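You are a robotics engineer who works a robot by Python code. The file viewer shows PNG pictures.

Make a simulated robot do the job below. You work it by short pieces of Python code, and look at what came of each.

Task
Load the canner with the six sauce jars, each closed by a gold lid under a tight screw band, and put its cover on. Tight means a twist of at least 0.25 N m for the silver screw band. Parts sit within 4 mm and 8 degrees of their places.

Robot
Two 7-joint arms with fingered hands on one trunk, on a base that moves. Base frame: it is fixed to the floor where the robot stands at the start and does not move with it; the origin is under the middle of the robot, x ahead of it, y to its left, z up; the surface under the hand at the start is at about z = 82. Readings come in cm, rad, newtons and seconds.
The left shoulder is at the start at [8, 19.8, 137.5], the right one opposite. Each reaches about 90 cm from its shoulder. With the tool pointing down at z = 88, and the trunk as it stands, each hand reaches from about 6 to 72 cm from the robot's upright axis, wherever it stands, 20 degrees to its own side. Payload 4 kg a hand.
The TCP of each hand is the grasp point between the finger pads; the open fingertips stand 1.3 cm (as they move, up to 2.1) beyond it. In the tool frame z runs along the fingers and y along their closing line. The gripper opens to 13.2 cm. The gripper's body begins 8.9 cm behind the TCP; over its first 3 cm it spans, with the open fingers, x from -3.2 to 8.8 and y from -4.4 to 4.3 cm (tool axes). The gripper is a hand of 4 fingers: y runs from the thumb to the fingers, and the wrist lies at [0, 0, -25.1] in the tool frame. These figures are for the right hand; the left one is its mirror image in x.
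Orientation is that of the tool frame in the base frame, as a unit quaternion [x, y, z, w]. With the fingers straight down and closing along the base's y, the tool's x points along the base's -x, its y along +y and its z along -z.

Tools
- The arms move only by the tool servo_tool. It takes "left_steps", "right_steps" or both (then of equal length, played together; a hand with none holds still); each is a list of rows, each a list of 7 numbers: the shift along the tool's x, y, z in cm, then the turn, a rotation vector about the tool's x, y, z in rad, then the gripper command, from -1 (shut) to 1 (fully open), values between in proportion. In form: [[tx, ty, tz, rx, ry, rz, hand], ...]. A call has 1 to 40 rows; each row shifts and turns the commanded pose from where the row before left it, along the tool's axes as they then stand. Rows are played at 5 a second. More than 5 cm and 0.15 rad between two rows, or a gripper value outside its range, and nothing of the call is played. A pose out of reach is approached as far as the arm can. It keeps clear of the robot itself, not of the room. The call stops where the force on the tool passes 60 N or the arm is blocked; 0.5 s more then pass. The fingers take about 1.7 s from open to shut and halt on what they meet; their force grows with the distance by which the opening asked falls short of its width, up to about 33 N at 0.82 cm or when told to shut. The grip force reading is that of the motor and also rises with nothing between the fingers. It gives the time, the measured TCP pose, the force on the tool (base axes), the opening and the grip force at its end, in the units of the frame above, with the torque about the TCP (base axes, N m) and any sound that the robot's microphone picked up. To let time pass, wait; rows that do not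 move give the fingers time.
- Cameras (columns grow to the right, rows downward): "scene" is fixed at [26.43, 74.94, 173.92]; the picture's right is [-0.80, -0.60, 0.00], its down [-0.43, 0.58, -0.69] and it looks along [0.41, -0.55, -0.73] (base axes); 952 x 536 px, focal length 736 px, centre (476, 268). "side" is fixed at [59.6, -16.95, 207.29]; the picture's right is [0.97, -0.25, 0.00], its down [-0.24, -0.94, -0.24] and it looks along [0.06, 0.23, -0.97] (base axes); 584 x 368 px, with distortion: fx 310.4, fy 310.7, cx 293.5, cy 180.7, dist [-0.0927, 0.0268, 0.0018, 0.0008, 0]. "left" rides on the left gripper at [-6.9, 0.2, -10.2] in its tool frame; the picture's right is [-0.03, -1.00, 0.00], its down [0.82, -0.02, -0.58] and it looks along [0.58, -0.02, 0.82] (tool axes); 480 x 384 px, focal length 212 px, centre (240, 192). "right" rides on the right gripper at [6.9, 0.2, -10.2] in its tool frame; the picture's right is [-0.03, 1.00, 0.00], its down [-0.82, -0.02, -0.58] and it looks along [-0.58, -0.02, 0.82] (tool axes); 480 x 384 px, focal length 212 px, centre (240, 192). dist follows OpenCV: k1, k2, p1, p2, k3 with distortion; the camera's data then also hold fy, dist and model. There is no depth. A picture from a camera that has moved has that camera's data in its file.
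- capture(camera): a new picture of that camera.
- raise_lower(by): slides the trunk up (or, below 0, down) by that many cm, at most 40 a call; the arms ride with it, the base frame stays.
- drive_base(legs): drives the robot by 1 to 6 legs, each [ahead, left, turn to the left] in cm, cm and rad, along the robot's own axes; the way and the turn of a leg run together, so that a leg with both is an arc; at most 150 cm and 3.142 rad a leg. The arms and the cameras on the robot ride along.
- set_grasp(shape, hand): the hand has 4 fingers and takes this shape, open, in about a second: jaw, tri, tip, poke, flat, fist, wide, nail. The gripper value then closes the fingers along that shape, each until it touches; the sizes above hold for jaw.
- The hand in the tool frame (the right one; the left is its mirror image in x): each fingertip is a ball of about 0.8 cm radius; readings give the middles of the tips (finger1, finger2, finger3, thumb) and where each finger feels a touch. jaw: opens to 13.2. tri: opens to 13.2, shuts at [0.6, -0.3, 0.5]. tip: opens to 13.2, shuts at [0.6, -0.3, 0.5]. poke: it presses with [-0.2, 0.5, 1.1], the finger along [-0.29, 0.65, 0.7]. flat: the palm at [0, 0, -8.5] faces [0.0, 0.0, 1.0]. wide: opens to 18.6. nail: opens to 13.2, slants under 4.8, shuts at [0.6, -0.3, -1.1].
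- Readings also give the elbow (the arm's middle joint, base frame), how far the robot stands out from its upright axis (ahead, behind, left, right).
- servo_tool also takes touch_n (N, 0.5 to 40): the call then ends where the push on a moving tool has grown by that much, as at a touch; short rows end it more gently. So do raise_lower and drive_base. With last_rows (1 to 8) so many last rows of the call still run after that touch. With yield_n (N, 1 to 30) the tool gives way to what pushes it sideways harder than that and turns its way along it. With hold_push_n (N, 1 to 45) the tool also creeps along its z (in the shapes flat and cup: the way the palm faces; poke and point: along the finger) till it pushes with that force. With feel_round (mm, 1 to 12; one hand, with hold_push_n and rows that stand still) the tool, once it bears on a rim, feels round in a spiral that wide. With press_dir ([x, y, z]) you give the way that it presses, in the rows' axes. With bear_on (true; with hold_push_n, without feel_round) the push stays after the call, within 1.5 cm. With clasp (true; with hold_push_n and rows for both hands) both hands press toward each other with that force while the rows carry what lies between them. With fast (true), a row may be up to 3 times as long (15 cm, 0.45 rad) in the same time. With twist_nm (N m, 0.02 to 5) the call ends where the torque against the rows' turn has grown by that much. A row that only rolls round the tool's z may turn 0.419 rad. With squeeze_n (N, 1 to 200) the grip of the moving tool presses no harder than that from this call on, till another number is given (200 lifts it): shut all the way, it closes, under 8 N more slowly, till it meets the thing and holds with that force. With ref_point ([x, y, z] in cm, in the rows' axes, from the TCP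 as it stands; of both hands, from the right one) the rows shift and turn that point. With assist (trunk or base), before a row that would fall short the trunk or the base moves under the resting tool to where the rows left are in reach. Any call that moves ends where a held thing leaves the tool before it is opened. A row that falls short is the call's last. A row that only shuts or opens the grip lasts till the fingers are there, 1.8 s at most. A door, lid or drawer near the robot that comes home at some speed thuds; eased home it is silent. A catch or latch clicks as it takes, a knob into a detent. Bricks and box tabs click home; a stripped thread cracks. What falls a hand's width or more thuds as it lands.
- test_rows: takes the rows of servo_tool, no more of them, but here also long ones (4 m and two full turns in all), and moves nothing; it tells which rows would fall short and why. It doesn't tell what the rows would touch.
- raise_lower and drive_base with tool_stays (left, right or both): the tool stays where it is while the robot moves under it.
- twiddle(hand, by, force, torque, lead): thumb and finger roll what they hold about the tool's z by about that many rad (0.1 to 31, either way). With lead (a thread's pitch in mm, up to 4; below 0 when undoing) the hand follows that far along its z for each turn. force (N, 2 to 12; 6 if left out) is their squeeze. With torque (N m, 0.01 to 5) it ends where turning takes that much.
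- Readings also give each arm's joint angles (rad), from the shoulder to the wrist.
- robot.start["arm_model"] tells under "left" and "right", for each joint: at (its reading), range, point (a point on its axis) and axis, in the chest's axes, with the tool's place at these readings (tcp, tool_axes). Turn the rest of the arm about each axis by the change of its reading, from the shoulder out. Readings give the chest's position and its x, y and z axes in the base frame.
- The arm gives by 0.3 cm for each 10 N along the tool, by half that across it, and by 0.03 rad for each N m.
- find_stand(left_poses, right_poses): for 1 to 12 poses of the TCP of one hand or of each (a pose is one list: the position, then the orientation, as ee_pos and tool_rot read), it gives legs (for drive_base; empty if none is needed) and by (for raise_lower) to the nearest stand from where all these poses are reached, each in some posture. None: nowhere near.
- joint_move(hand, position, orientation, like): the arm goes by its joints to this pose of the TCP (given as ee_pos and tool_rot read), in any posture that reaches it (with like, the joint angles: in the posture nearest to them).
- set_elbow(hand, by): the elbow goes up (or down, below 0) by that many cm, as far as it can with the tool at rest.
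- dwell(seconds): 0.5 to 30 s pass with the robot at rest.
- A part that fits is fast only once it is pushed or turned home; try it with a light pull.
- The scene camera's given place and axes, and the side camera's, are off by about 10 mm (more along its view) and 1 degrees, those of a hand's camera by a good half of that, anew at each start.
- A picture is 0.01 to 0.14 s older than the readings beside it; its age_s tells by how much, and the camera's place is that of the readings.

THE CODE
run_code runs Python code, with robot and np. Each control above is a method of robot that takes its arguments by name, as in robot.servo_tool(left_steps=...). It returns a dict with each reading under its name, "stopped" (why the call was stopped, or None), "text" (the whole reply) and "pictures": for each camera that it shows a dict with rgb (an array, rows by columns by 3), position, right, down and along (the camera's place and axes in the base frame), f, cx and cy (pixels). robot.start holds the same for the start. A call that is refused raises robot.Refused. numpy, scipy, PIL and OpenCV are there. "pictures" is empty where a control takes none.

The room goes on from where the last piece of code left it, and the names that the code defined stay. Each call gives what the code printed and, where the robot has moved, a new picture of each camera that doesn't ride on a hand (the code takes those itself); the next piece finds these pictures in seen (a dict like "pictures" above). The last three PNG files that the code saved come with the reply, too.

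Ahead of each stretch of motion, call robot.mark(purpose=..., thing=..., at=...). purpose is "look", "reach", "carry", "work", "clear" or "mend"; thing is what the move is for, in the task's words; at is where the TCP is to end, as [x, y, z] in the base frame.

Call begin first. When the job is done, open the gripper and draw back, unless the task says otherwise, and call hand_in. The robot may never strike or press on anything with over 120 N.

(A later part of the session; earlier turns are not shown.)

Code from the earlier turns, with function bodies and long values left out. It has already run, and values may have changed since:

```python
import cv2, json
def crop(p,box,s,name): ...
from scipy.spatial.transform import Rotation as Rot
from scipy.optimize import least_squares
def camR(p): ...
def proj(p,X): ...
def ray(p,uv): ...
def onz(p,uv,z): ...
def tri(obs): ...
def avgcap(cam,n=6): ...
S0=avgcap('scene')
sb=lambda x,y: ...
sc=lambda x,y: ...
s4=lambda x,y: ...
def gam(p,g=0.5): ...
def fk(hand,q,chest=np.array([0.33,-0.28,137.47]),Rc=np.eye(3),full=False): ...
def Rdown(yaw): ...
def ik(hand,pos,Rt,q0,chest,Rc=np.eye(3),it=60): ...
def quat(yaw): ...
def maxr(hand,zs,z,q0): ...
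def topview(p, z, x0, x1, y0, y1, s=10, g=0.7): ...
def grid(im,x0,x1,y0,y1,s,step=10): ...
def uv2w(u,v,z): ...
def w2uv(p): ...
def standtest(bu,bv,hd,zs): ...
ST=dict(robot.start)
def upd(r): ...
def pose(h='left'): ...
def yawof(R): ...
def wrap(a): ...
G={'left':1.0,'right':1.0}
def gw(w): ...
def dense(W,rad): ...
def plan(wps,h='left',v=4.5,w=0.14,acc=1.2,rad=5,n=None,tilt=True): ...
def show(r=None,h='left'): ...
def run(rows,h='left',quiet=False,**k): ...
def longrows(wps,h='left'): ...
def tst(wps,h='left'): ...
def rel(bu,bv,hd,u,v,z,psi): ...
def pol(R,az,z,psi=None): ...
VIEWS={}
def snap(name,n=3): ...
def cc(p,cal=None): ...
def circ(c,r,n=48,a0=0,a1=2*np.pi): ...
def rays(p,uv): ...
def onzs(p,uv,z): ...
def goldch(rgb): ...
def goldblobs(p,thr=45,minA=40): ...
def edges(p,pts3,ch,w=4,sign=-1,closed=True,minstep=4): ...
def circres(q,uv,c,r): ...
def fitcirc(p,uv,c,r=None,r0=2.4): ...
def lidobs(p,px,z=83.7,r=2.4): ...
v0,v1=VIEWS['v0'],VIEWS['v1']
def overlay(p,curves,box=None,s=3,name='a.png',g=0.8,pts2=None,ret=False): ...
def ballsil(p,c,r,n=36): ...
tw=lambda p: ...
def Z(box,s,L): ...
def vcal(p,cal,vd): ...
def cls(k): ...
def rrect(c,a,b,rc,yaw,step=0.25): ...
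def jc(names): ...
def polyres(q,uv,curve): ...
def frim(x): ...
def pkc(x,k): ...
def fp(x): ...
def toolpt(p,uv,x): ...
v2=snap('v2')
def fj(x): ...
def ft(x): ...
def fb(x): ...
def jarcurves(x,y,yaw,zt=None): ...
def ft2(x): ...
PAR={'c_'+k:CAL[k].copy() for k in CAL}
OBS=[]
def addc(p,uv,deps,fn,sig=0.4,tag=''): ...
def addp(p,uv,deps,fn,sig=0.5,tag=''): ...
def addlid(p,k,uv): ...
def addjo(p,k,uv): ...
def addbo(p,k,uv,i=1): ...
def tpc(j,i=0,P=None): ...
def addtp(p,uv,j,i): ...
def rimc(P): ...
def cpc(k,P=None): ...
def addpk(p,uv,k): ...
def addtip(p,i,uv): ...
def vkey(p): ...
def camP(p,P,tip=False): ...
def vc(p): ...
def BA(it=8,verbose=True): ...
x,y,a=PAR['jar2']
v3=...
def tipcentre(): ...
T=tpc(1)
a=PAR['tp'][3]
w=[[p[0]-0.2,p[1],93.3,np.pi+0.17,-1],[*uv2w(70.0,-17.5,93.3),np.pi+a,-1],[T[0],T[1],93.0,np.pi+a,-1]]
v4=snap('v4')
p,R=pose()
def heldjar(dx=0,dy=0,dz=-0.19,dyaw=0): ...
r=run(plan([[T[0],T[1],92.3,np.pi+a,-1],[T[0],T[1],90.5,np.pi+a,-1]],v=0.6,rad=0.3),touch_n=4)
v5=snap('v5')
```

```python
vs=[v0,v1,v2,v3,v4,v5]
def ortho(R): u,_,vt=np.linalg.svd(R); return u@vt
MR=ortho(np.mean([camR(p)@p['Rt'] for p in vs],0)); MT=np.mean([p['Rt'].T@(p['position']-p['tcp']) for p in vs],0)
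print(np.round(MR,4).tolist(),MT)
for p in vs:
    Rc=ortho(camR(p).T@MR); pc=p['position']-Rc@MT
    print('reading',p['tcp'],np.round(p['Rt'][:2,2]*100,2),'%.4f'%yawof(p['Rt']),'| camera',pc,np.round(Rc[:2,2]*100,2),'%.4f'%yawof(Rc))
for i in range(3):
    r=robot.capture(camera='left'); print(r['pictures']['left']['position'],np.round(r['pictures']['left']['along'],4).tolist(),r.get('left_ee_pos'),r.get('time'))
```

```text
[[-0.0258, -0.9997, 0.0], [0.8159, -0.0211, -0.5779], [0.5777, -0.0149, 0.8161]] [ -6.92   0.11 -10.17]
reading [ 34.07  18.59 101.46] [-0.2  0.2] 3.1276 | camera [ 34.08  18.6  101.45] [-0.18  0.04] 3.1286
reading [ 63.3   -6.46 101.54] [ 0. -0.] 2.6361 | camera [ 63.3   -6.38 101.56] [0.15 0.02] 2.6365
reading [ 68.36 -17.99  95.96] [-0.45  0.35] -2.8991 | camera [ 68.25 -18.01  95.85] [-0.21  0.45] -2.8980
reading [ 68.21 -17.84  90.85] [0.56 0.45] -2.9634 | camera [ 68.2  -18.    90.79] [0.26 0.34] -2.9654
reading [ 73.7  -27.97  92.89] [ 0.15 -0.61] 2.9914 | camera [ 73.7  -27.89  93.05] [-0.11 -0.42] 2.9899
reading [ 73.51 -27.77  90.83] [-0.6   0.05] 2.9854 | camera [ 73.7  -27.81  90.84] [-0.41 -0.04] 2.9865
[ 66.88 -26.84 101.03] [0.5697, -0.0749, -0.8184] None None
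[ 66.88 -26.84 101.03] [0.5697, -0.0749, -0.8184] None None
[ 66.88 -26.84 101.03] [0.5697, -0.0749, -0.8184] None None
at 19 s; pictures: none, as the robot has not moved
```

```python
def rawpose(h='left'): return np.array(ST[h+'_ee_pos'],float),Rot.from_quat(ST[h+'_tool_rot']).as_matrix()
def blend(A,B,k,kr=None):
    kr=k if kr is None else kr
    return A[0]+k*(B[0]-A[0]), Rot.from_rotvec(kr*Rot.from_matrix(B[1]@A[1].T).as_rotvec()).as_matrix()@A[1]
def campose(p):
    Rc=ortho(camR(p).T@MR); return p['position']-Rc@MT,Rc
def setview(p,PR):
    p['tcp'],p['Rt']=PR; p['position']=PR[0]+PR[1]@MT; p['right'],p['down'],p['along']=MR@PR[1].T
for p in vs: setview(p,blend((p['tcp'],p['Rt']),campose(p),0.5))
EST={'p':(v5['tcp'],v5['Rt']),'pic':None}
def pose(h='left'): return EST['p'] if h=='left' else rawpose(h)
def sense(pred=None,k=0.5,kr=0.4):
    pic=avgcap('left',3); m=blend(rawpose(),campose(pic),0.5)
    if pred is not None and np.linalg.norm(pred[0]-m[0])<0.35 and Rot.from_matrix(pred[1]@m[1].T).magnitude()<0.015: m=blend(pred,m,k,kr)
    EST['p']=m; setview(pic,m); pic['tips']=np.array(ST['left_fingertips']); EST['pic']=pic
def snap(name=None):
    if name: VIEWS[name]=EST['pic']
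    return EST['pic']
def run(rows,quiet=False,**k):
    p,R=pose()
    for i in range(0,len(rows),40):
        r=upd(robot.servo_tool(left_steps=rows[i:i+40],**k)); G['left']=rows[i:i+40][-1][6]
        if r['stopped']: break
    for x in rows: p=p+R@np.array(x[:3]); R=R@Rot.from_rotvec(x[3:6]).as_matrix()
    sense(None if (r['stopped'] or 'hold_push_n' in k or 'yield_n' in k) else (p,R))
    if not quiet: show(r)
    return r
def show(r=None,h='left'):
    p,R=pose(h)
    print('t%.1f'%ST['time'],'pos',p,'yaw %.3f'%yawof(R),'z',np.round(R[:,2]*100,1)[:2],'F',ST[h+'_force'],'T',ST[h+'_wrist_torque'],'w',ST[h+'_width'],'gf',ST[h+'_grasp_force'],'q',np.array(ST[h+'_joint angles']),'ch',ST['chest position'][2])
    if r is not None:
        for l in r['text'].split('\n'):
            if not l.startswith(('left_','right_','time','trunk tr','robot x','stands','chest','at ','left joints allow','right joints allow')): print('   >',l[:400])
        if 'left_mean force' in r: print('   meanF',r['left_mean force'])
        if 'left_touch' in r: print('   touch',r['left_touch'])
YAW={'y':2.986}
_plan=plan
def cury():
    y=yawof(pose()[1]); q=ST['left_joint angles']; g=q[6]+q[0]+ST['robot x, y, heading'][2]+np.pi-(q[4]-np.pi/2)   # unwrapped by the wrist joint
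    return g+wrap(y-g)
def plan(wps,v=4.5,w=0.14,acc=1.2,rad=5,n=None,tilts=None):
    """wps rows: x,y,z,yaw(unwrapped),grip[,tilt about the tool's x]"""
    p0,R0_=pose(); y0=cury()
    W=[[*p0,y0,G['left'],TILT[0]]]+[list(x)+[0]*(6-len(x)) for x in wps]
    D=dense(W,rad)
    dp=np.linalg.norm(np.diff(D[:,:3],axis=0),axis=1); dy=np.hypot(np.diff(D[:,3]),np.diff(D[:,5]))
    ds=np.maximum(np.maximum(dp,dy*v/w),1e-7); s=np.r_[0,np.cumsum(ds)]
    d=np.diff(D[:,:3],axis=0)/ds[:,None]; k=np.r_[0,np.linalg.norm(np.diff(d,axis=0),axis=1)/(0.5*(ds[1:]+ds[:-1])+1e-3),0]
    vm=np.minimum(v,np.sqrt(2*acc/(k+1e-6))); vm=np.maximum(vm,min(v,1.0)); vm[0]=vm[-1]=min(v,0.4)
    for i in range(1,len(s)): vm[i]=min(vm[i],np.sqrt(vm[i-1]**2+2*acc*ds[i-1]))
    for i in range(len(s)-2,-1,-1): vm[i]=min(vm[i],np.sqrt(vm[i+1]**2+2*acc*ds[i]))
    t=np.r_[0,np.cumsum(ds/(0.5*(vm[1:]+vm[:-1])))]
    N=max(1,int(np.ceil(t[-1]))) if n is None else n
    Q=np.stack([np.interp(np.linspace(0,t[-1],N+1),t,D[:,j]) for j in range(6)],1)
    RT=lambda y,tl:Rdown(y)@Rot.from_euler('x',tl).as_matrix()
    e=Rot.from_matrix(R0_@RT(y0,TILT[0]).T).as_rotvec()
    rows=[]; Rp=R0_; pp=p0
    for i in range(1,N+1):
        Rn=Rot.from_rotvec(e*max(0,1-i/min(N,5))).as_matrix()@RT(Q[i,3],Q[i,5])
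        rows.append([float(x) for x in (*(Rp.T@(Q[i,:3]-pp)),*Rot.from_matrix(Rp.T@Rn).as_rotvec(),np.clip(Q[i,4],-1,1))]); Rp=Rn; pp=Q[i,:3]
    return rows
TILT=[0.0]
def grip(g,**k): return run([[0,0,0,0,0,0,float(g)]],**k)
print(cury())
BA(4,['lid','floor','jard','lidE','bandF','c_left'])
OW=gw(5.4)
robot.mark(purpose='clear',thing='sauce jar',at=[73.6,-27.8,94.0])
r=grip(OW)
x,y=PAR['lidE']
robot.mark(purpose='reach',thing='gold lid',at=[float(x),float(y),84.3])
p,_=pose()
r=run(plan([[p[0],p[1],94.5,2.99,OW],[x,y,94.0,3.5,OW],[x,y,86.0,3.6,OW]],rad=[2,5]))
v6=snap('v6'); uv,c,r_,e=lidobs(v6,proj(cc(v6),[x,y,PAR['lid'][0]])[0],PAR['lid'][0]); print(len(uv),c,r_,e)
overlay(v6,[circ([x,y,PAR['lid'][0]],2.467)],None,2.5,'a.png')
```

```text
2.985984490771645
c_left [-0.117, 0.463, 0.053, -0.003, 0.004, -0.009] sd [0.04, 0.05, 0.09, 0.0, 0.0, 0.0]
lidE [61.004, -24.958] sd [0.06, 0.06]
lid [83.868, 2.47] sd [0.1, 0.01]
jard [90.982, 2.43, 2.0, 5.435, 89.36] sd [0.1, 0.01, 31.62, 0.04, 0.16]
floor [82.736] sd [0.13]
bandF [66.703, -30.852] sd [0.07, 0.09]
bad [('jar1o', 0.62), ('bandF1', 0.65), ('bandbot', 0.74), ('tp00', 0.68), ('tp10', 0.94), ('tp01', 0.61), ('tpb', 0.76), ('tpo', 0.78), ('rimS', 0.62)]
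t20.6 pos [ 73.59 -27.74  90.82] yaw 2.986 z [-0.6  0. ] F [-0.3, 0.1, 0.3] T [-0.03, 0.01, 0.03] w 5.42 gf 0.2 q [-0.32  0.11  0.71  0.98  2.32  2.27  1.41] ch 138.11
   meanF [-0.01, -0.35, -0.66]
t23.0 pos [ 60.97 -24.93  86.05] yaw -2.685 z [0.1 0.1] F [1.0, 0.7, 0.0] T [0.01, -0.01, 0.0] w 5.42 gf 0.0 q [-0.52 -0.18  0.57  1.43  2.3   2.29  2.2 ] ch 138.05
48 [ 61.05 -24.99  83.87] 2.4448791826293594 0.12339177195153841
at 23 s; pictures: scene, side, a.png
```

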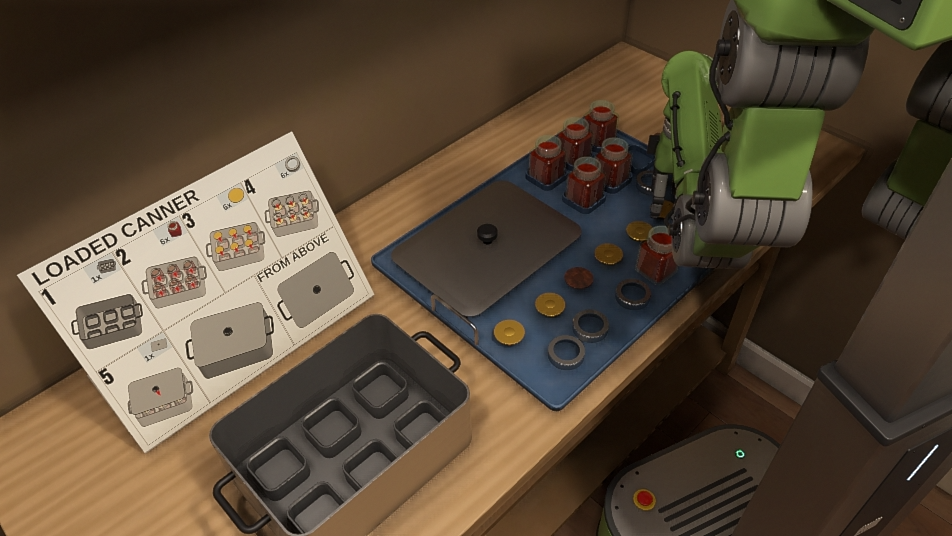

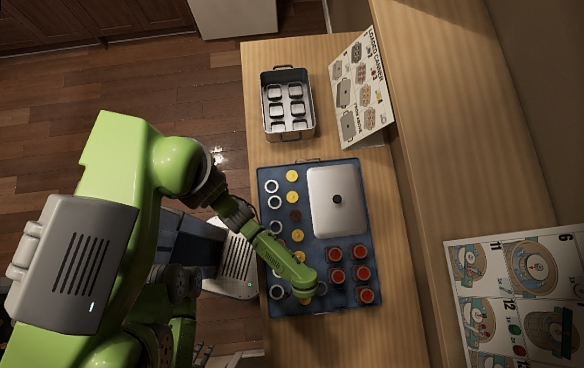

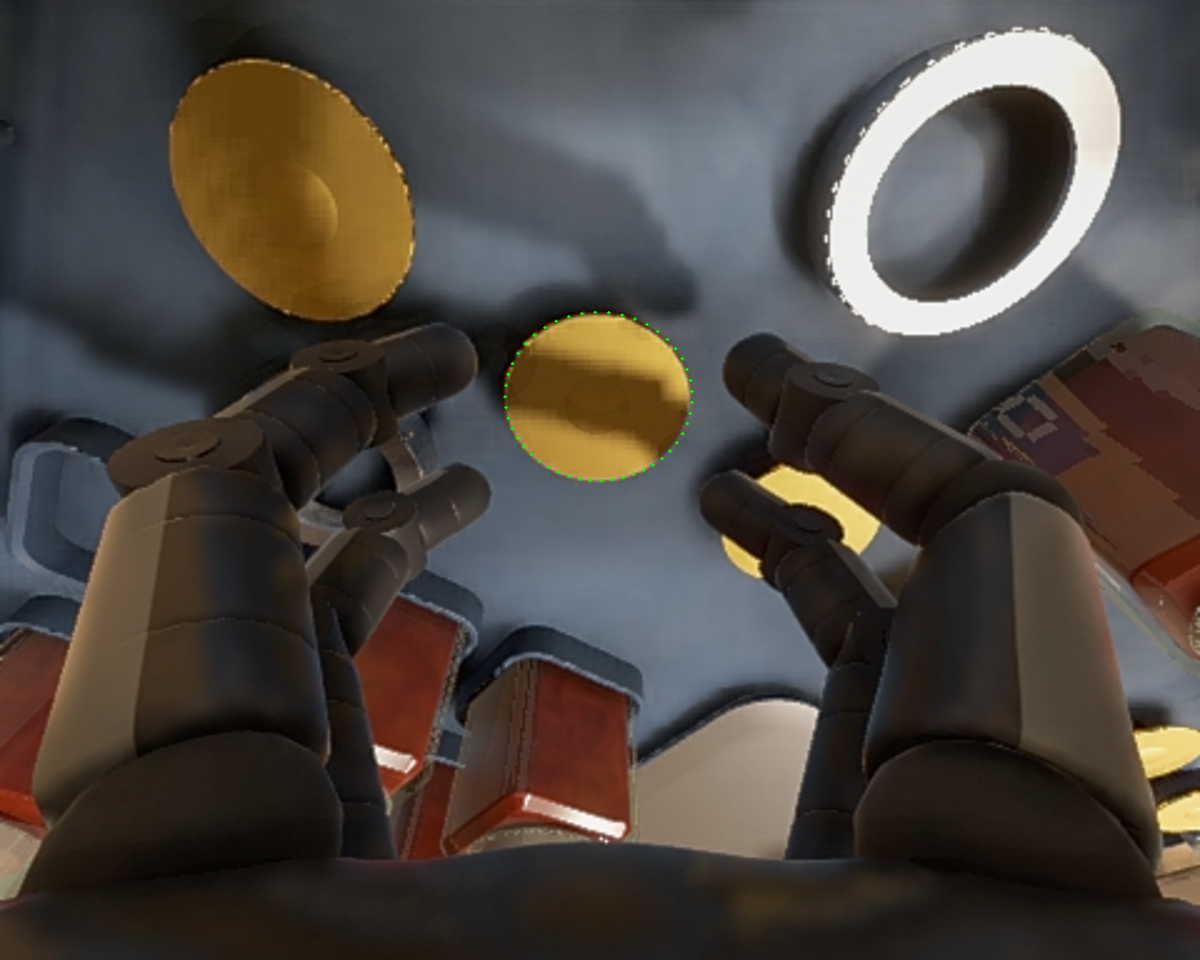

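```python
addlid(v6,'lidE',uv[::2])
uv,c2,r_,e=lidobs(v6,proj(cc(v6),[*PAR['lidF'],PAR['lid'][0]])[0],PAR['lid'][0]); print(len(uv),c2,r_,e); addlid(v6,'lidF',uv[::2])
rows=plan([[c[0],c[1],84.8,3.6,OW],[c[0],c[1],83.6,3.6,OW]],v=0.5,rad=0.1)
r=run(rows+[[0,0,-0.1,0,0,0,OW]],touch_n=2.5,last_rows=1)
```

```text
48 [ 59.89 -32.86  83.87] 2.464021585903448 0.12719716868375047
t24.7 pos [ 61.15 -24.91  84.03] yaw -2.682 z [ 0.1 -0.2] F [-0.4, 0.1, 1.8] T [-0.02, -0.04, 0.03] w 5.42 gf 0.0 q [-0.52 -0.16  0.51  1.41  2.37  2.2   2.26] ch 138.05
   > stopped in row 6 (left hand): the force on the tool changed by as much as was asked; the commanded pose now lies on the row's line, as far along as the tool got
   touch [[-1.93, 3.64, 1.49], [1.83, 3.5, 1.51], [1.74, -3.62, 1.46], None]
at 25 s; pictures: scene, side
```

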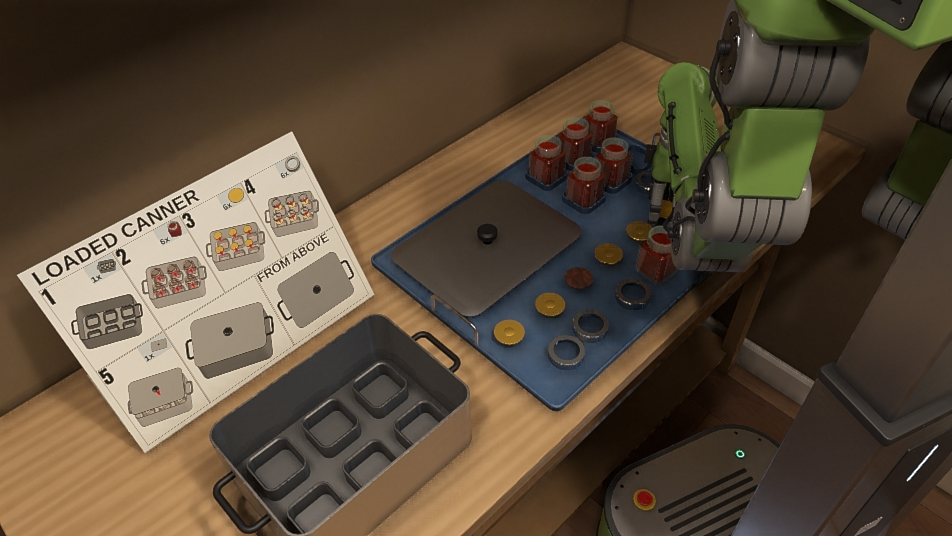

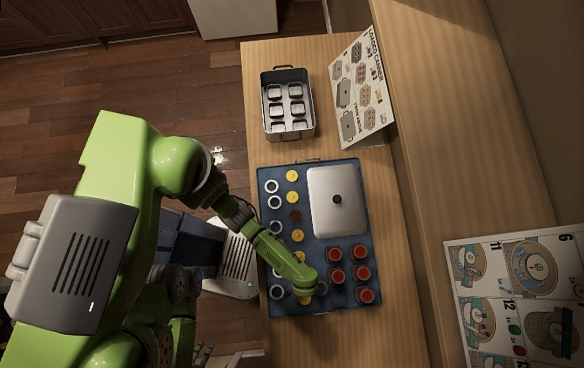

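```python
OBS.append((v6,['floor'],lambda P,q:P['floor']-82.55,0.05,'floortouch'))
r=run([[0,0,-0.12,0,0,0,OW],[0,0,0,0,0,0,-1]],squeeze_n=10)
print(tipcentre(),ST['left_fingertips'])
BA(4,['lid','floor','jard','lidE','bandF','c_left','c_scene','tp'])
v7=snap('v7'); uv,c,r_,e=lidobs(v7,proj(cc(v7),[x,y,PAR['lid'][0]])[0],PAR['lid'][0]); print(len(uv),c,r_,e)
overlay(v7,[circ(c,r_)],(120,60,360,260),4,'a.png')
```

```text
t26.5 pos [ 61.13 -24.9   84.15] yaw -2.682 z [ 0.1 -0.1] F [0.2, -0.4, -1.0] T [-0.02, -0.01, 0.0] w 1.8 gf 0.0 q [-0.52 -0.16  0.51  1.42  2.36  2.2   2.26] ch 138.05
[-0.07 -0.15  2.42] [[-1.73, 1.53, 0.44], [1.84, 1.43, 0.52], [1.81, -1.57, 0.59], [-2.0, -1.7, 0.46]]
c_scene [0.427, -0.851, -1.396, -0.001, -0.022, 0.008] sd [0.29, 0.22, 0.33, 0.0, 0.0, 0.0]
c_left [-0.12, 0.433, 0.124, -0.004, 0.005, -0.01] sd [0.04, 0.05, 0.07, 0.0, 0.0, 0.0]
lidE [61.054, -24.964] sd [0.05, 0.05]
lid [83.76, 2.47] sd [0.07, 0.01]
jard [90.876, 2.434, 2.0, 5.432, 89.265] sd [0.07, 0.01, 31.62, 0.04, 0.15]
floor [82.572] sd [0.05]
tp [72.665, -35.727, 83.734, -0.148, 6.371, 8.021, 9.53] sd [0.08, 0.08, 0.08, 0.0, 0.03, 0.04, 0.06]
bandF [66.767, -30.88] sd [0.06, 0.07]
bad [('jar1o', 0.61), ('bandF1', 0.65), ('bandbot', 0.86), ('tp00', 0.68), ('tp10', 0.94), ('tp01', 0.61), ('tpb', 0.76), ('tpo', 0.72), ('rimS', 0.62)]
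17 [ 61.42 -25.26  83.76] 2.3800396873294534 0.34436151972593065
at 26 s; pictures: scene, side, a.png
```

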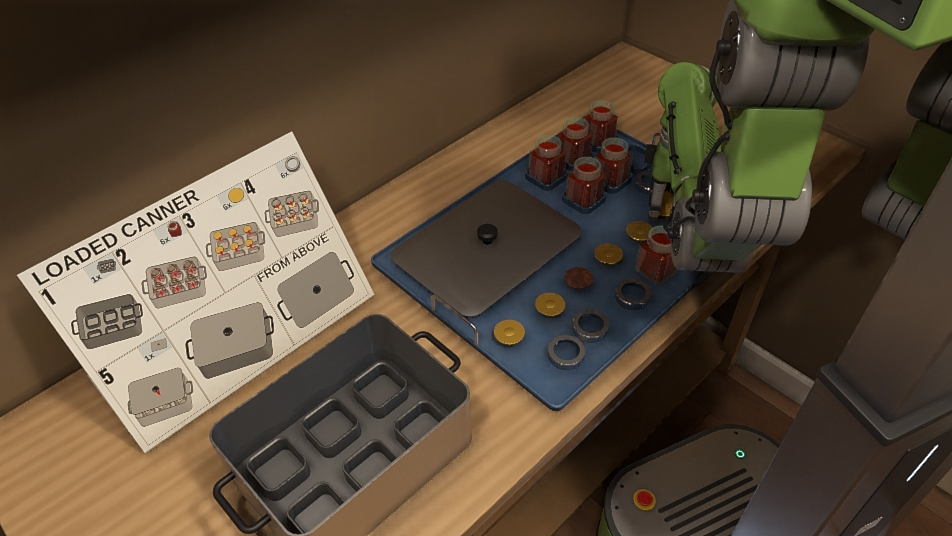

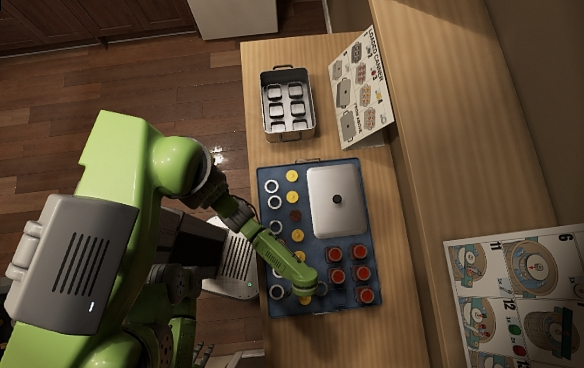

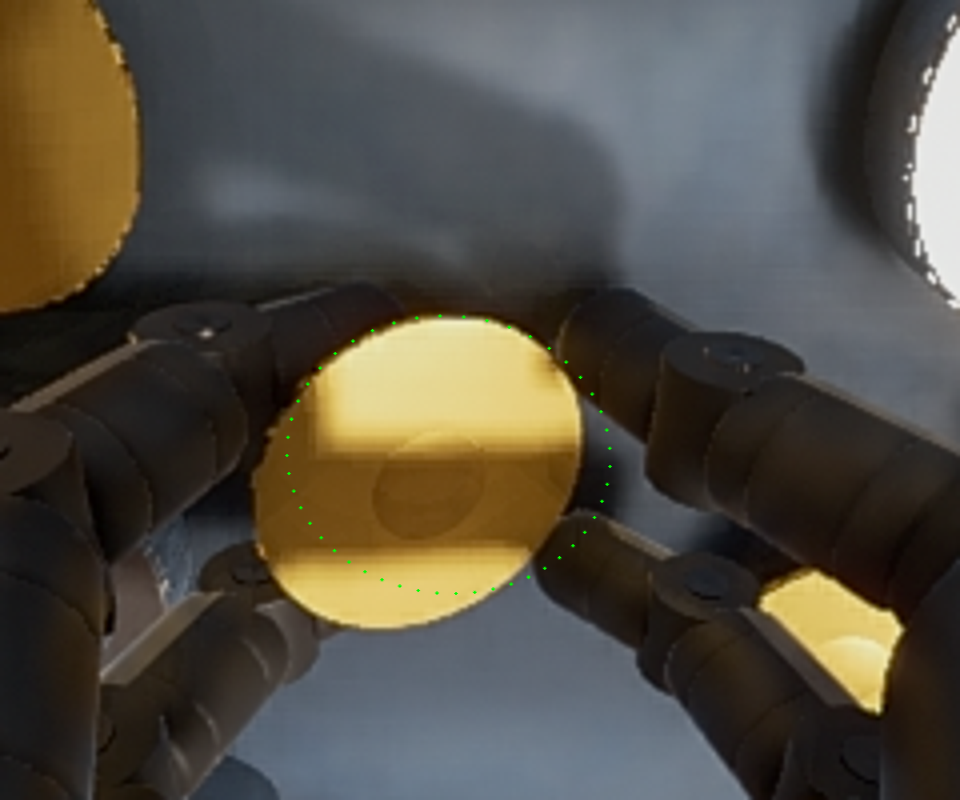

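```python
pp=avgcap('left',2); crop(gam(pp,0.6),(120,60,360,260),4,'a.png')
ss=avgcap('scene',4); crop(gam(ss,0.6),(620,160,720,260),9,'b.png')
crop(gam(S0,0.7),(485,280,625,375),8,'c.png')
```

```text
at 26 s; pictures: a.png, b.png, c.png
```

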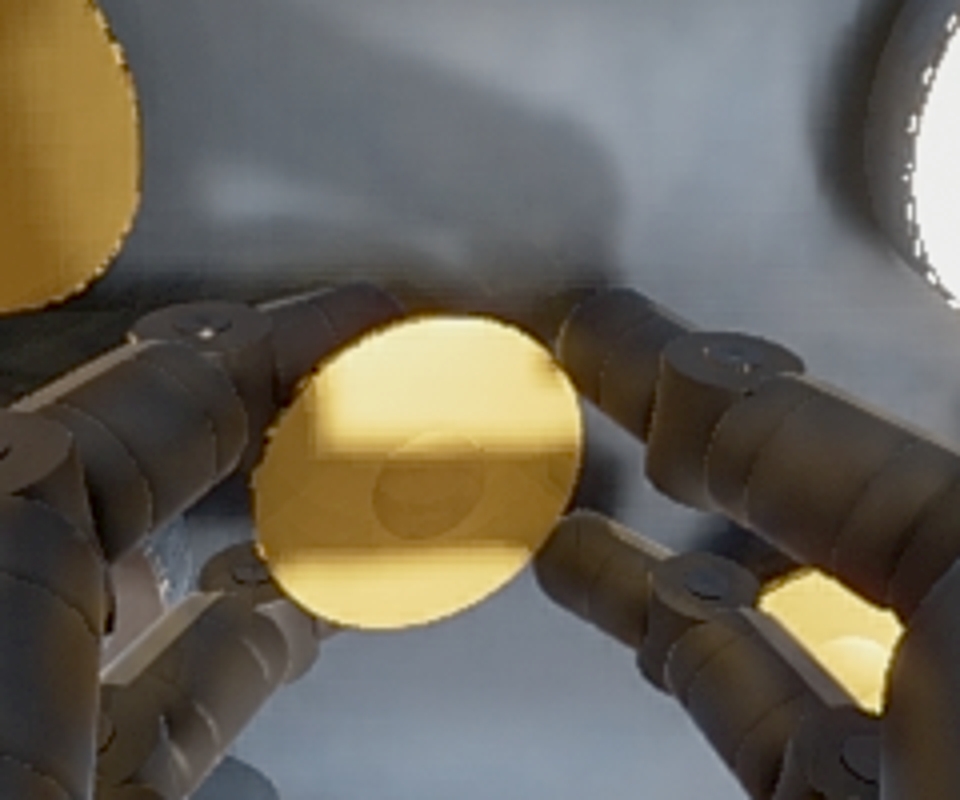

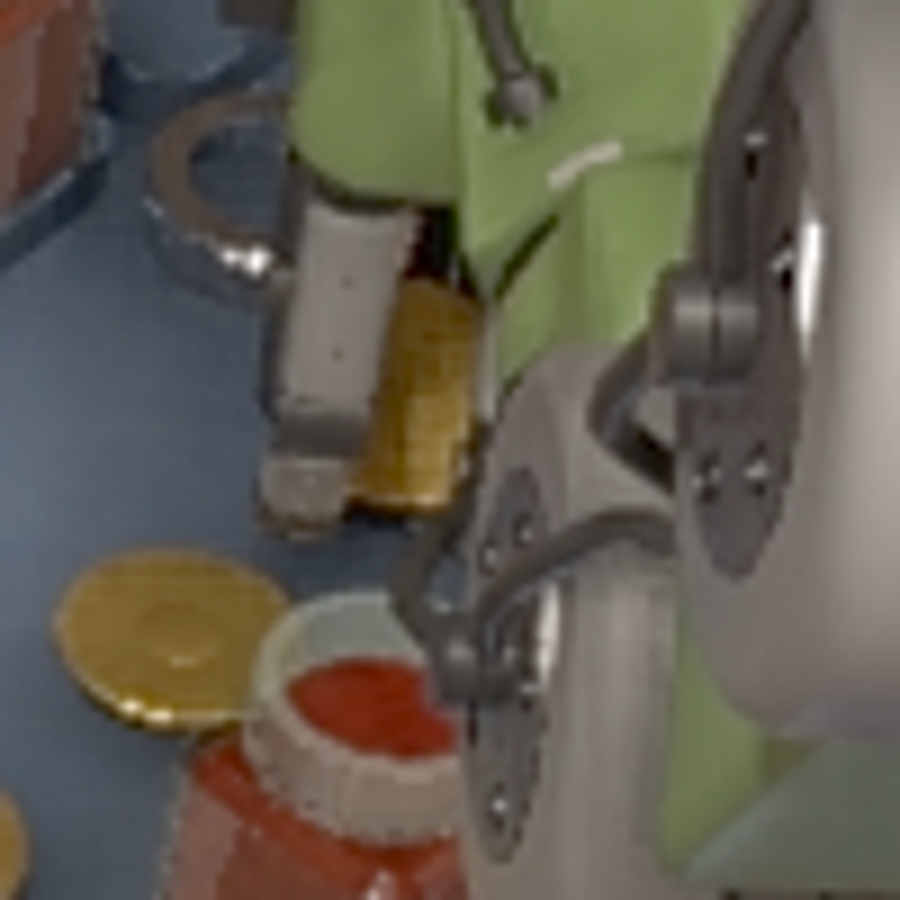

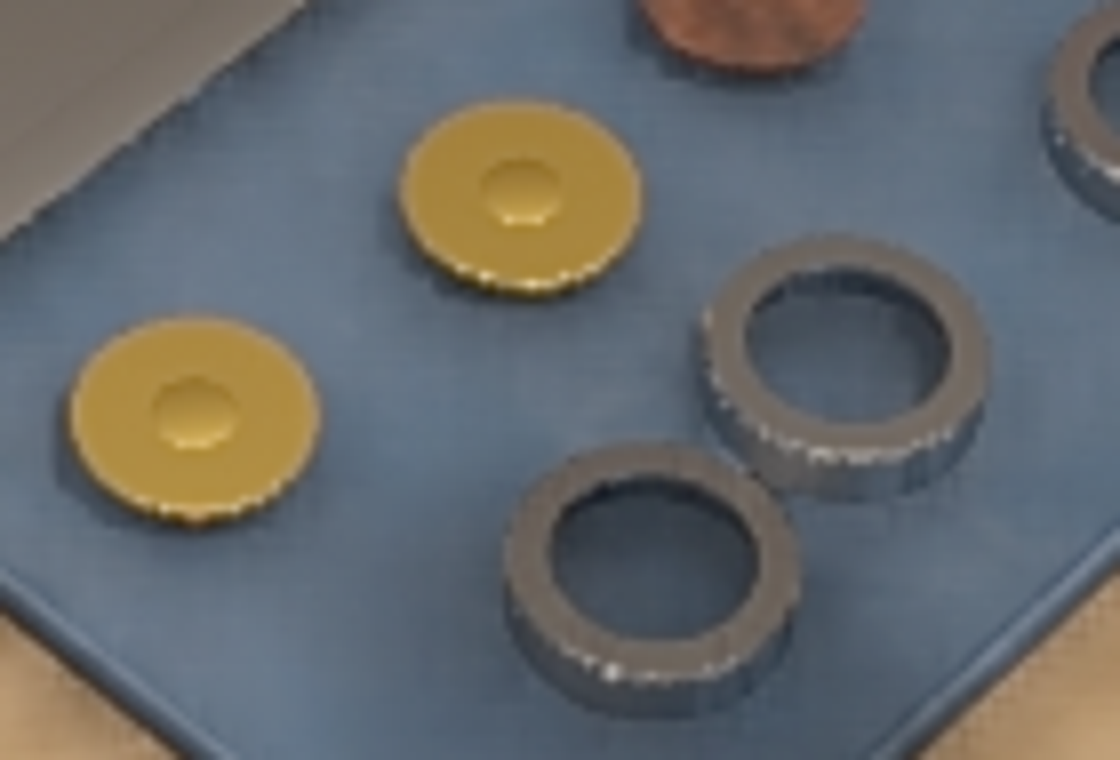

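```python
robot.mark(purpose='mend',thing='gold lid that rode up on the fingertips',at=[61.1,-24.9,84.15])
r=run([[0,0,0,0,0,0,gw(w_)] for w_ in (2.3,2.8,3.3,3.8,4.4,5.0,5.4)])
print(ST['left_fingertips'])
v8=snap('v8'); uv,c,r_,e=lidobs(v8,proj(cc(v8),[x,y,PAR['lid'][0]])[0],PAR['lid'][0]); print(len(uv),c,r_,e)
overlay(v8,[circ(c,r_)],(150,90,330,240),6,'a.png')
crop(gam(v0,0.7),(120,215,245,280),9,'b.png')
```

```text
t29.3 pos [ 61.12 -24.9   84.14] yaw -2.682 z [ 0.  -0.1] F [0.6, 0.4, -0.6] T [0.01, -0.01, 0.02] w 5.36 gf 0.0 q [-0.52 -0.16  0.51  1.42  2.36  2.2   2.26] ch 138.05
   meanF [0.17, -0.1, -0.06]
[[-1.79, 3.44, 0.44], [1.79, 3.57, 0.53], [1.83, -3.49, 0.49], [-1.87, -3.49, 0.51]]
31 [ 61.68 -25.82  83.76] 2.3796620857753883 0.3472542092609017
at 29 s; pictures: scene, side, a.png, b.png
```

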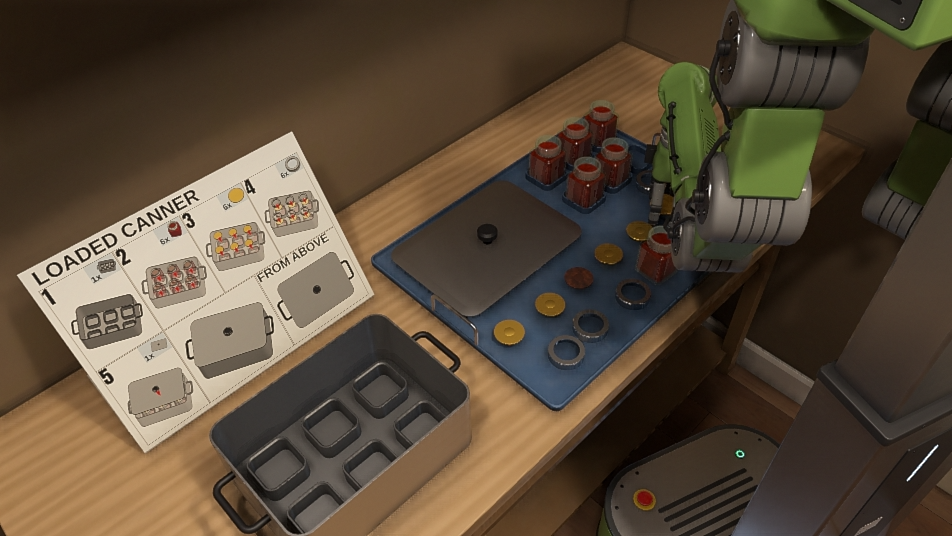

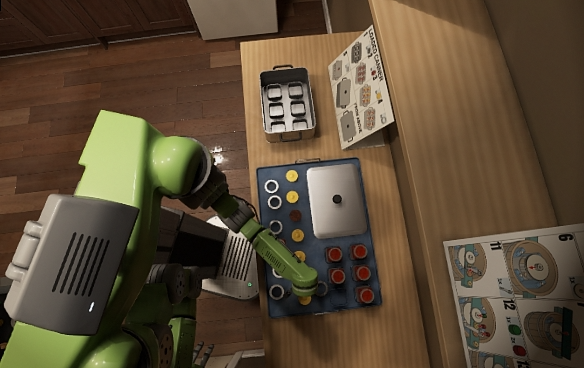

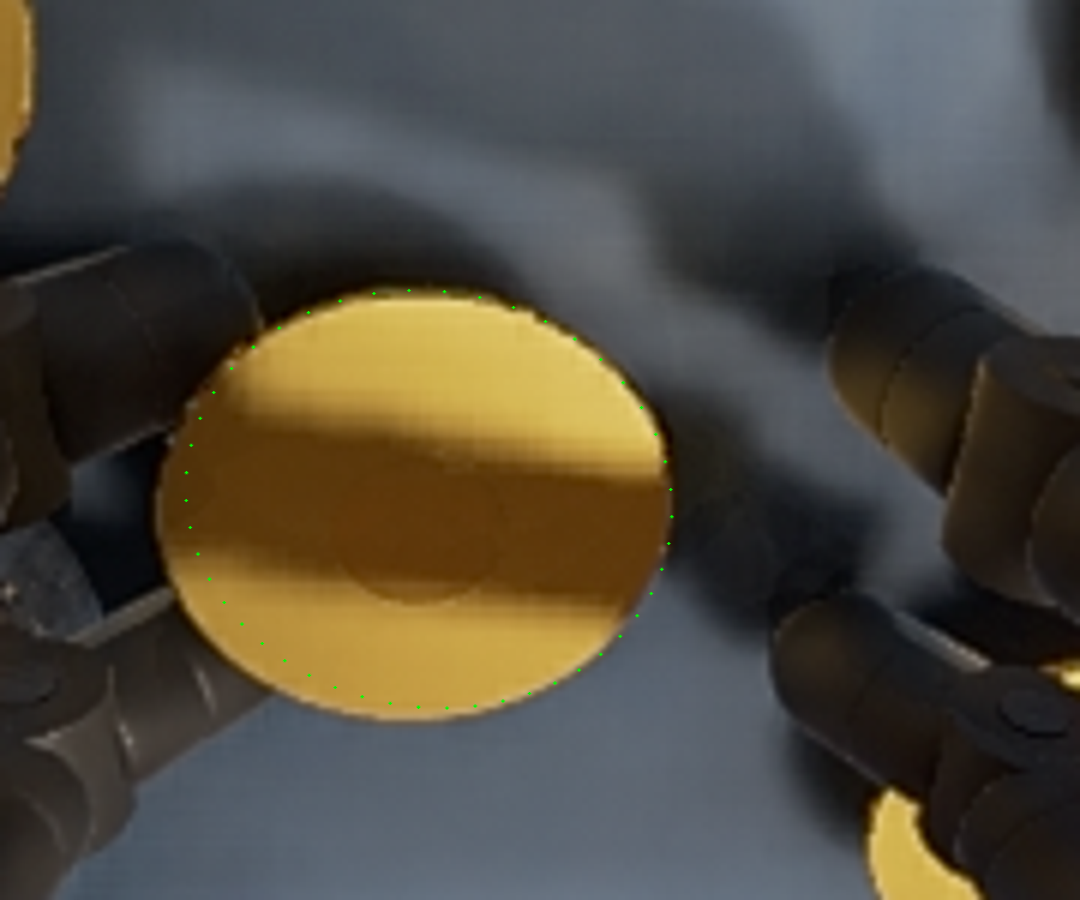

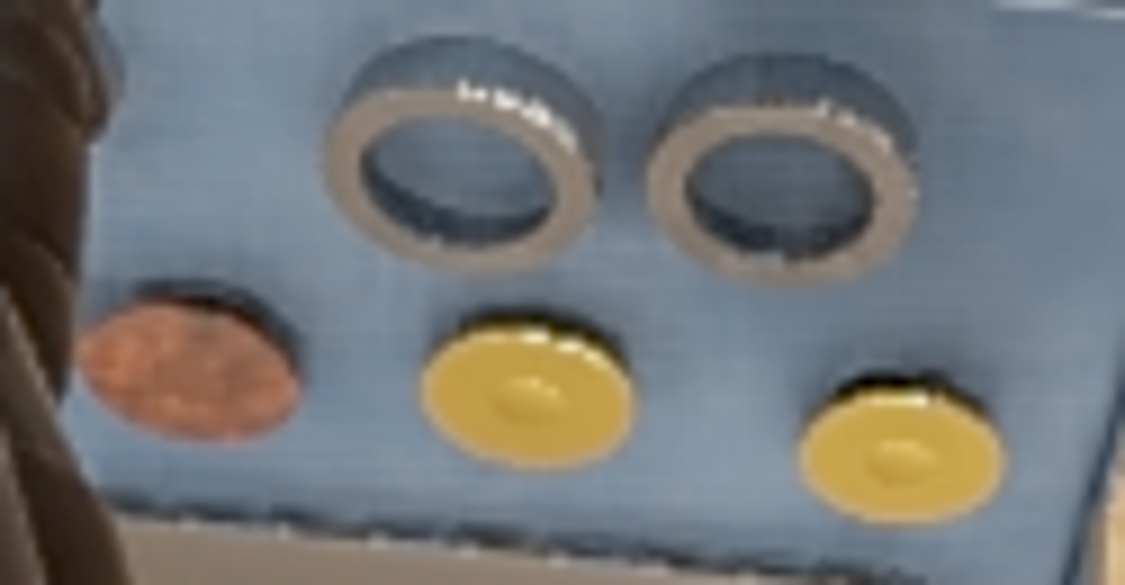

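```python
def goldcontour(p,seed,thr=28):
    a=p['rgb'].astype(float); g=a[...,0]-a[...,2]
    m=((g>thr+25)).astype(np.uint8); n,lab=cv2.connectedComponents(m); m=(lab==lab[int(seed[1]),int(seed[0])]).astype(np.uint8)
    c=max(cv2.findContours(m,cv2.RETR_EXTERNAL,cv2.CHAIN_APPROX_NONE)[0],key=len)[:,0].astype(float); return c,g
def disc3(x,r,n=90): return Rot.from_rotvec([x[3],x[4],0]).apply(circ([0,0,0],r,n))+x[:3]
def fitdisc(p,seed,r=2.47,z=83.76):
    q=vc(p); c,g=goldcontour(p,seed); X=onzs(q,c,z).mean(0)
    s=least_squares(lambda x:polyres(q,c[::2],disc3(x,r)),[*X,0,0],loss='cauchy',f_scale=0.7)
    uv=edges(p,disc3(s.x,r,72),g,2.5)
    s=least_squares(lambda x:polyres(q,uv,disc3(x,r)),s.x,loss='cauchy',f_scale=0.3); return s.x,np.median(abs(s.fun))
for p,sd in ((v6,(240,158)),(v7,(225,178)),(v8,(220,175))):
    d,e=fitdisc(p,sd); print(d[:3],np.degrees(d[3:]),e,'in tool',p['Rt'].T@(d[:3]-p['tcp']))
for p,sd in ((v6,(116,75)),(v3,(268,44)),(v3,(366,97)),(v2,(268,45)),(v2,(342,92)),(v1,(222,113))):
    d,e=fitdisc(p,sd); print(d[:3],np.degrees(d[3:]),e)
```

```text
[ 61.09 -24.93  83.67] [ 0.35 -0.16] 0.10379736203767692 in tool [0.1  0.06 2.38]
[ 61.39 -25.53  84.47] [-23.1  -13.04] 0.13113813330272955 in tool [-0.05  0.69 -0.32]
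[ 61.72 -25.89  83.93] [-7.64 -1.58] 0.0870798990384887 in tool [0.1  1.15 0.22]
[ 59.88 -32.85  83.77] [ 0.24 -0.06] 0.15005821417331994
[ 61.78 -17.37  83.66] [2.18 1.18] 0.05237131725271043
[63.36 -9.07 83.71] [ 1.5  -0.17] 0.10173424180491056
[ 61.76 -17.38  83.66] [ 5.03 -3.07] 0.054628320281155746
[63.37 -9.07 83.69] [ 1.84 -1.19] 0.0666595600469761
[63.38 -9.11 83.66] [-1.5   0.72] 0.031163035634740238
at 29 s; pictures: none, as the robot has not moved
```

```python
p,R=pose(); t=p+R@[0.1,1.25,0]
r=run(plan([[t[0],t[1],84.15,3.6,OW]],v=0.6))
v9=snap('v9'); d,e=fitdisc(v9,(240,175)); print(d[:3],np.degrees(d[3:]),e,'in tool',v9['Rt'].T@(d[:3]-v9['tcp']))
overlay(v9,[disc3(d,2.47)],(150,90,330,240),6,'a.png')
```

```text
t30.4 pos [ 61.72 -25.97  84.16] yaw -2.683 z [-0.  0.] F [-0.1, -0.3, 0.2] T [-0.04, -0.02, -0.01] w 5.41 gf 0.0 q [-0.52 -0.12  0.5   1.38  2.37  2.2   2.26] ch 138.05
[ 61.67 -25.8   83.65] [ 0.6  -0.52] 0.08583793945895864 in tool [ 0.03 -0.18  0.51]
at 30 s; pictures: scene, side, a.png
```

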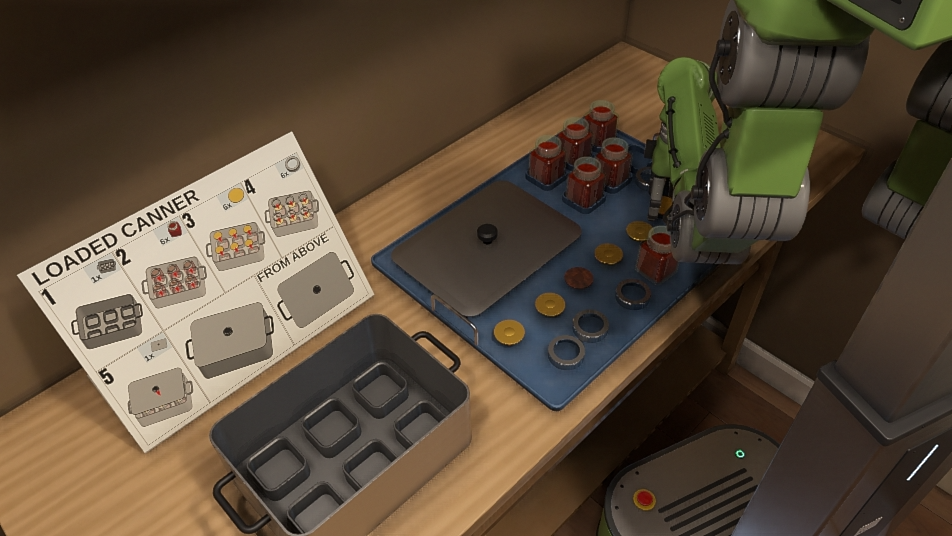

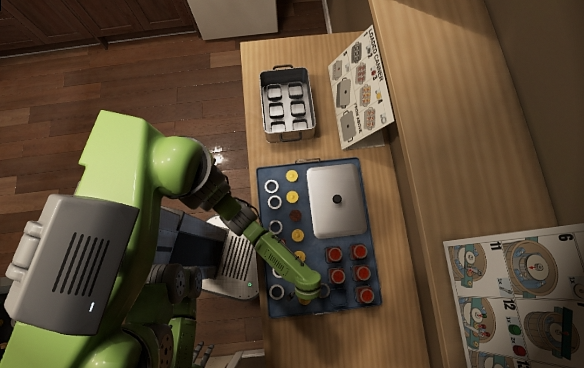

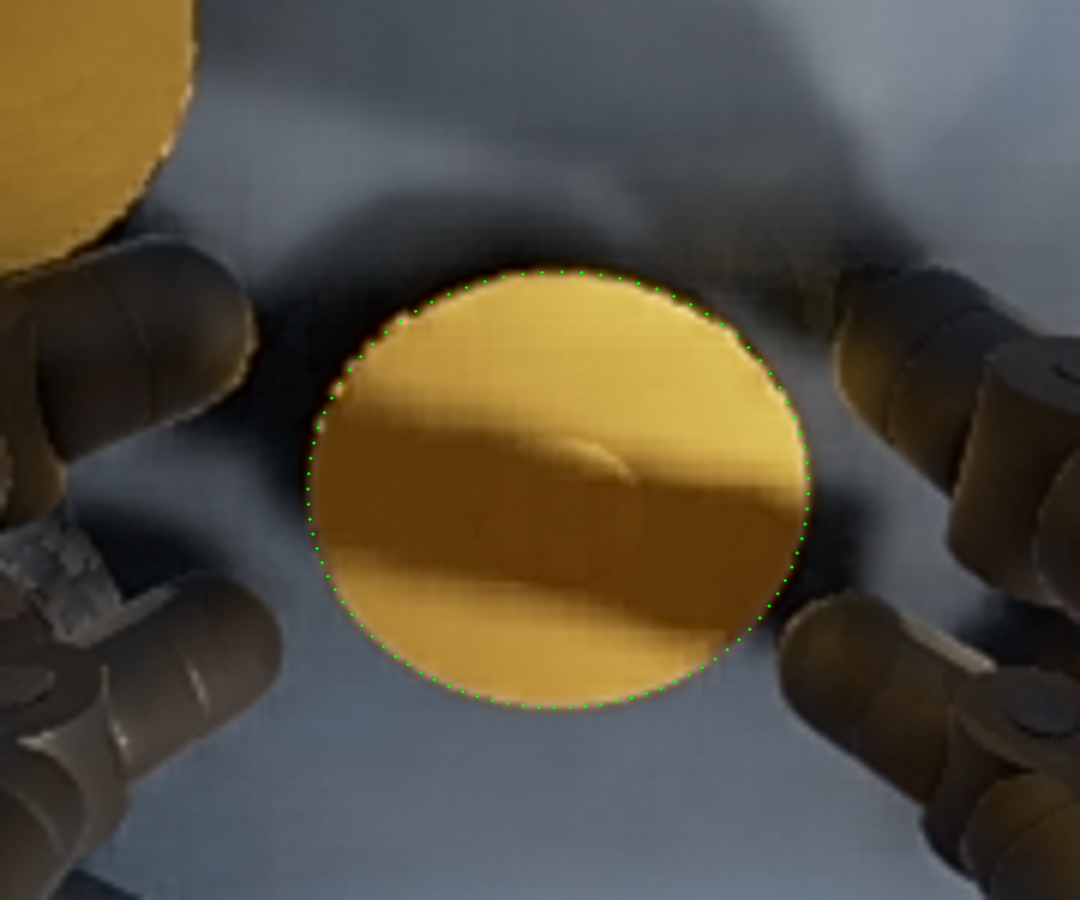

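```python
r=run([[0.03,-0.18,0,0,0,0,gw(4.7)],[0,0,0,0,0,0,gw(4.1)],[0,0,0,0,0,0,gw(3.65)],[0,0,0,0,0,0,gw(3.2)]],squeeze_n=3)
print(ST['left_fingertips'])
v10=snap('v10'); d,e=fitdisc(v10,(240,175)); print(d[:3],np.degrees(d[3:]),e,'in tool',v10['Rt'].T@(d[:3]-v10['tcp']))
overlay(v10,[disc3(d,2.47)],(150,90,330,240),6,'a.png')
```

```text
t32.3 pos [ 61.68 -25.82  84.14] yaw -2.683 z [-0. -0.] F [0.3, -0.3, 0.5] T [0.0, -0.03, -0.01] w 3.22 gf 0.0 q [-0.52 -0.12  0.5   1.38  2.37  2.2   2.26] ch 138.05
   meanF [0.31, -0.16, -0.03]
[[-1.83, 2.06, 0.45], [1.83, 2.16, 0.49], [1.74, -2.15, 0.5], [-1.85, -2.55, 0.51]]
[ 61.73 -26.12  84.15] [-14.7   -2.98] 0.14836954635109684 in tool [-0.09  0.29 -0.01]
at 32 s; pictures: scene, side, a.png
```

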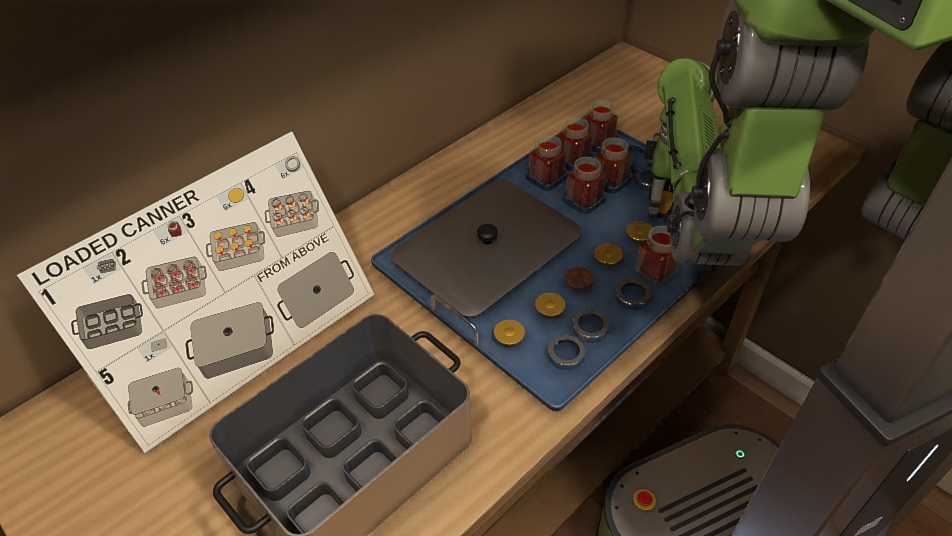

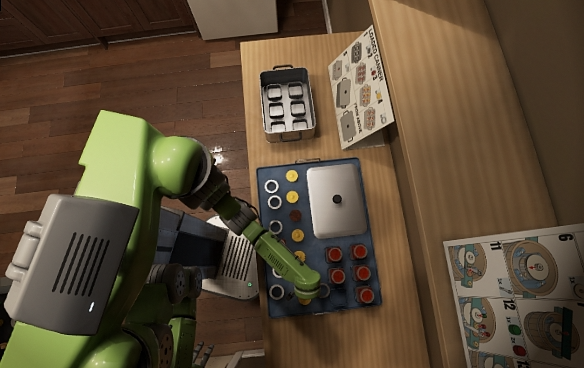

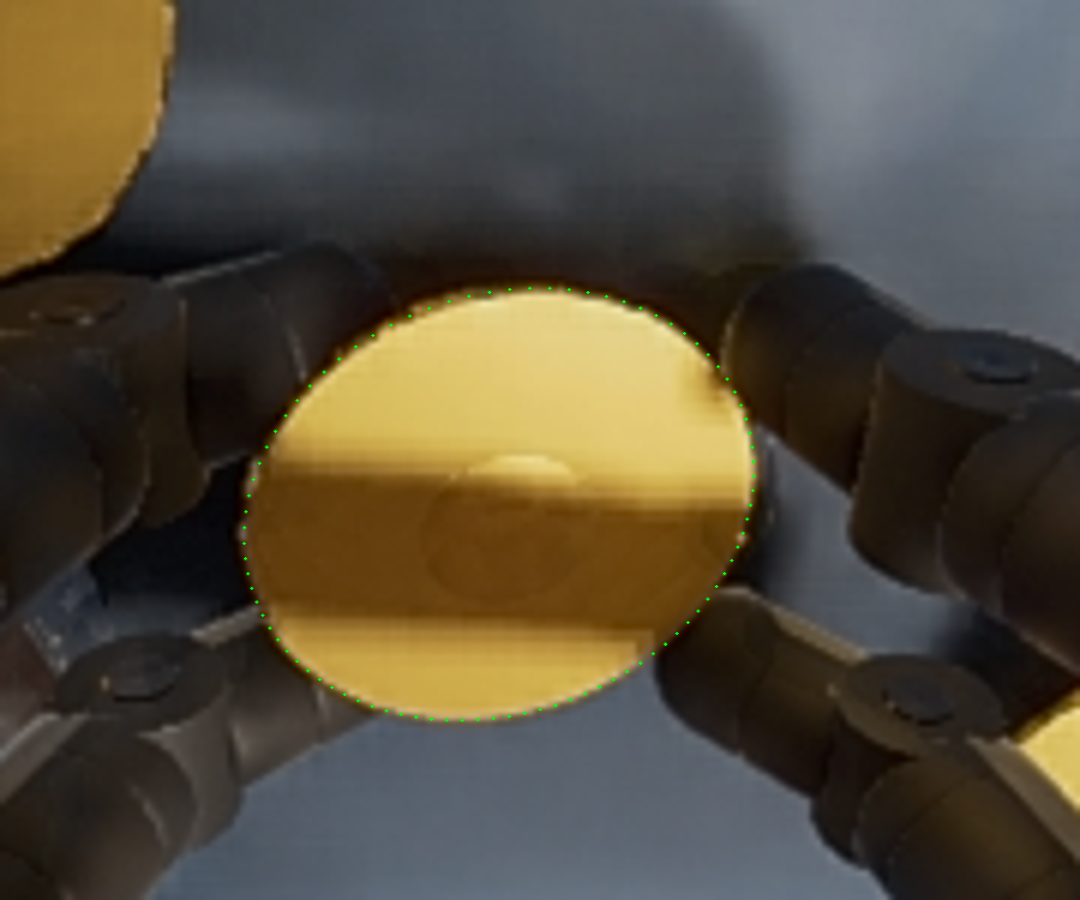

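```python
r=run([[0,0.1,0,0,0,0,gw(3.9)],[0,0.2,0,0,0,0,gw(4.7)],[0,0.25,0,0,0,0,gw(5.5)],[0,0.2,0,0,0,0,gw(6.3)],[0,0,-0.25,0,0,0,gw(6.3)]])
print(ST['left_fingertips'])
v11=snap('v11'); d,e=fitdisc(v11,(240,175)); print(d[:3],np.degrees(d[3:]),e,'in tool',v11['Rt'].T@(d[:3]-v11['tcp']))
crop(gam(v11,0.45),(110,110,230,230),8,'a.png'); crop(gam(v11,0.45),(260,110,380,230),8,'b.png')
```

```text
t34.0 pos [ 61.73 -26.3   84.47] yaw -2.681 z [ 0. -0.] F [-3.7, 4.3, 2.1] T [-0.04, -0.01, 0.02] w 6.05 gf 0.2 q [-0.52 -0.1   0.5   1.37  2.36  2.2   2.26] ch 138.02
   touch [None, [1.98, 4.62, 0.32], None, None]
[[-1.82, 3.9, 0.68], [1.85, 3.6, 0.52], [1.86, -3.85, 0.6], [-1.84, -3.9, 0.56]]
[ 62.43 -26.95  83.27] [15.07 10.77] 0.08494464814694676 in tool [0.34 0.9  1.2 ]
at 34 s; pictures: scene, side, a.png, b.png
```

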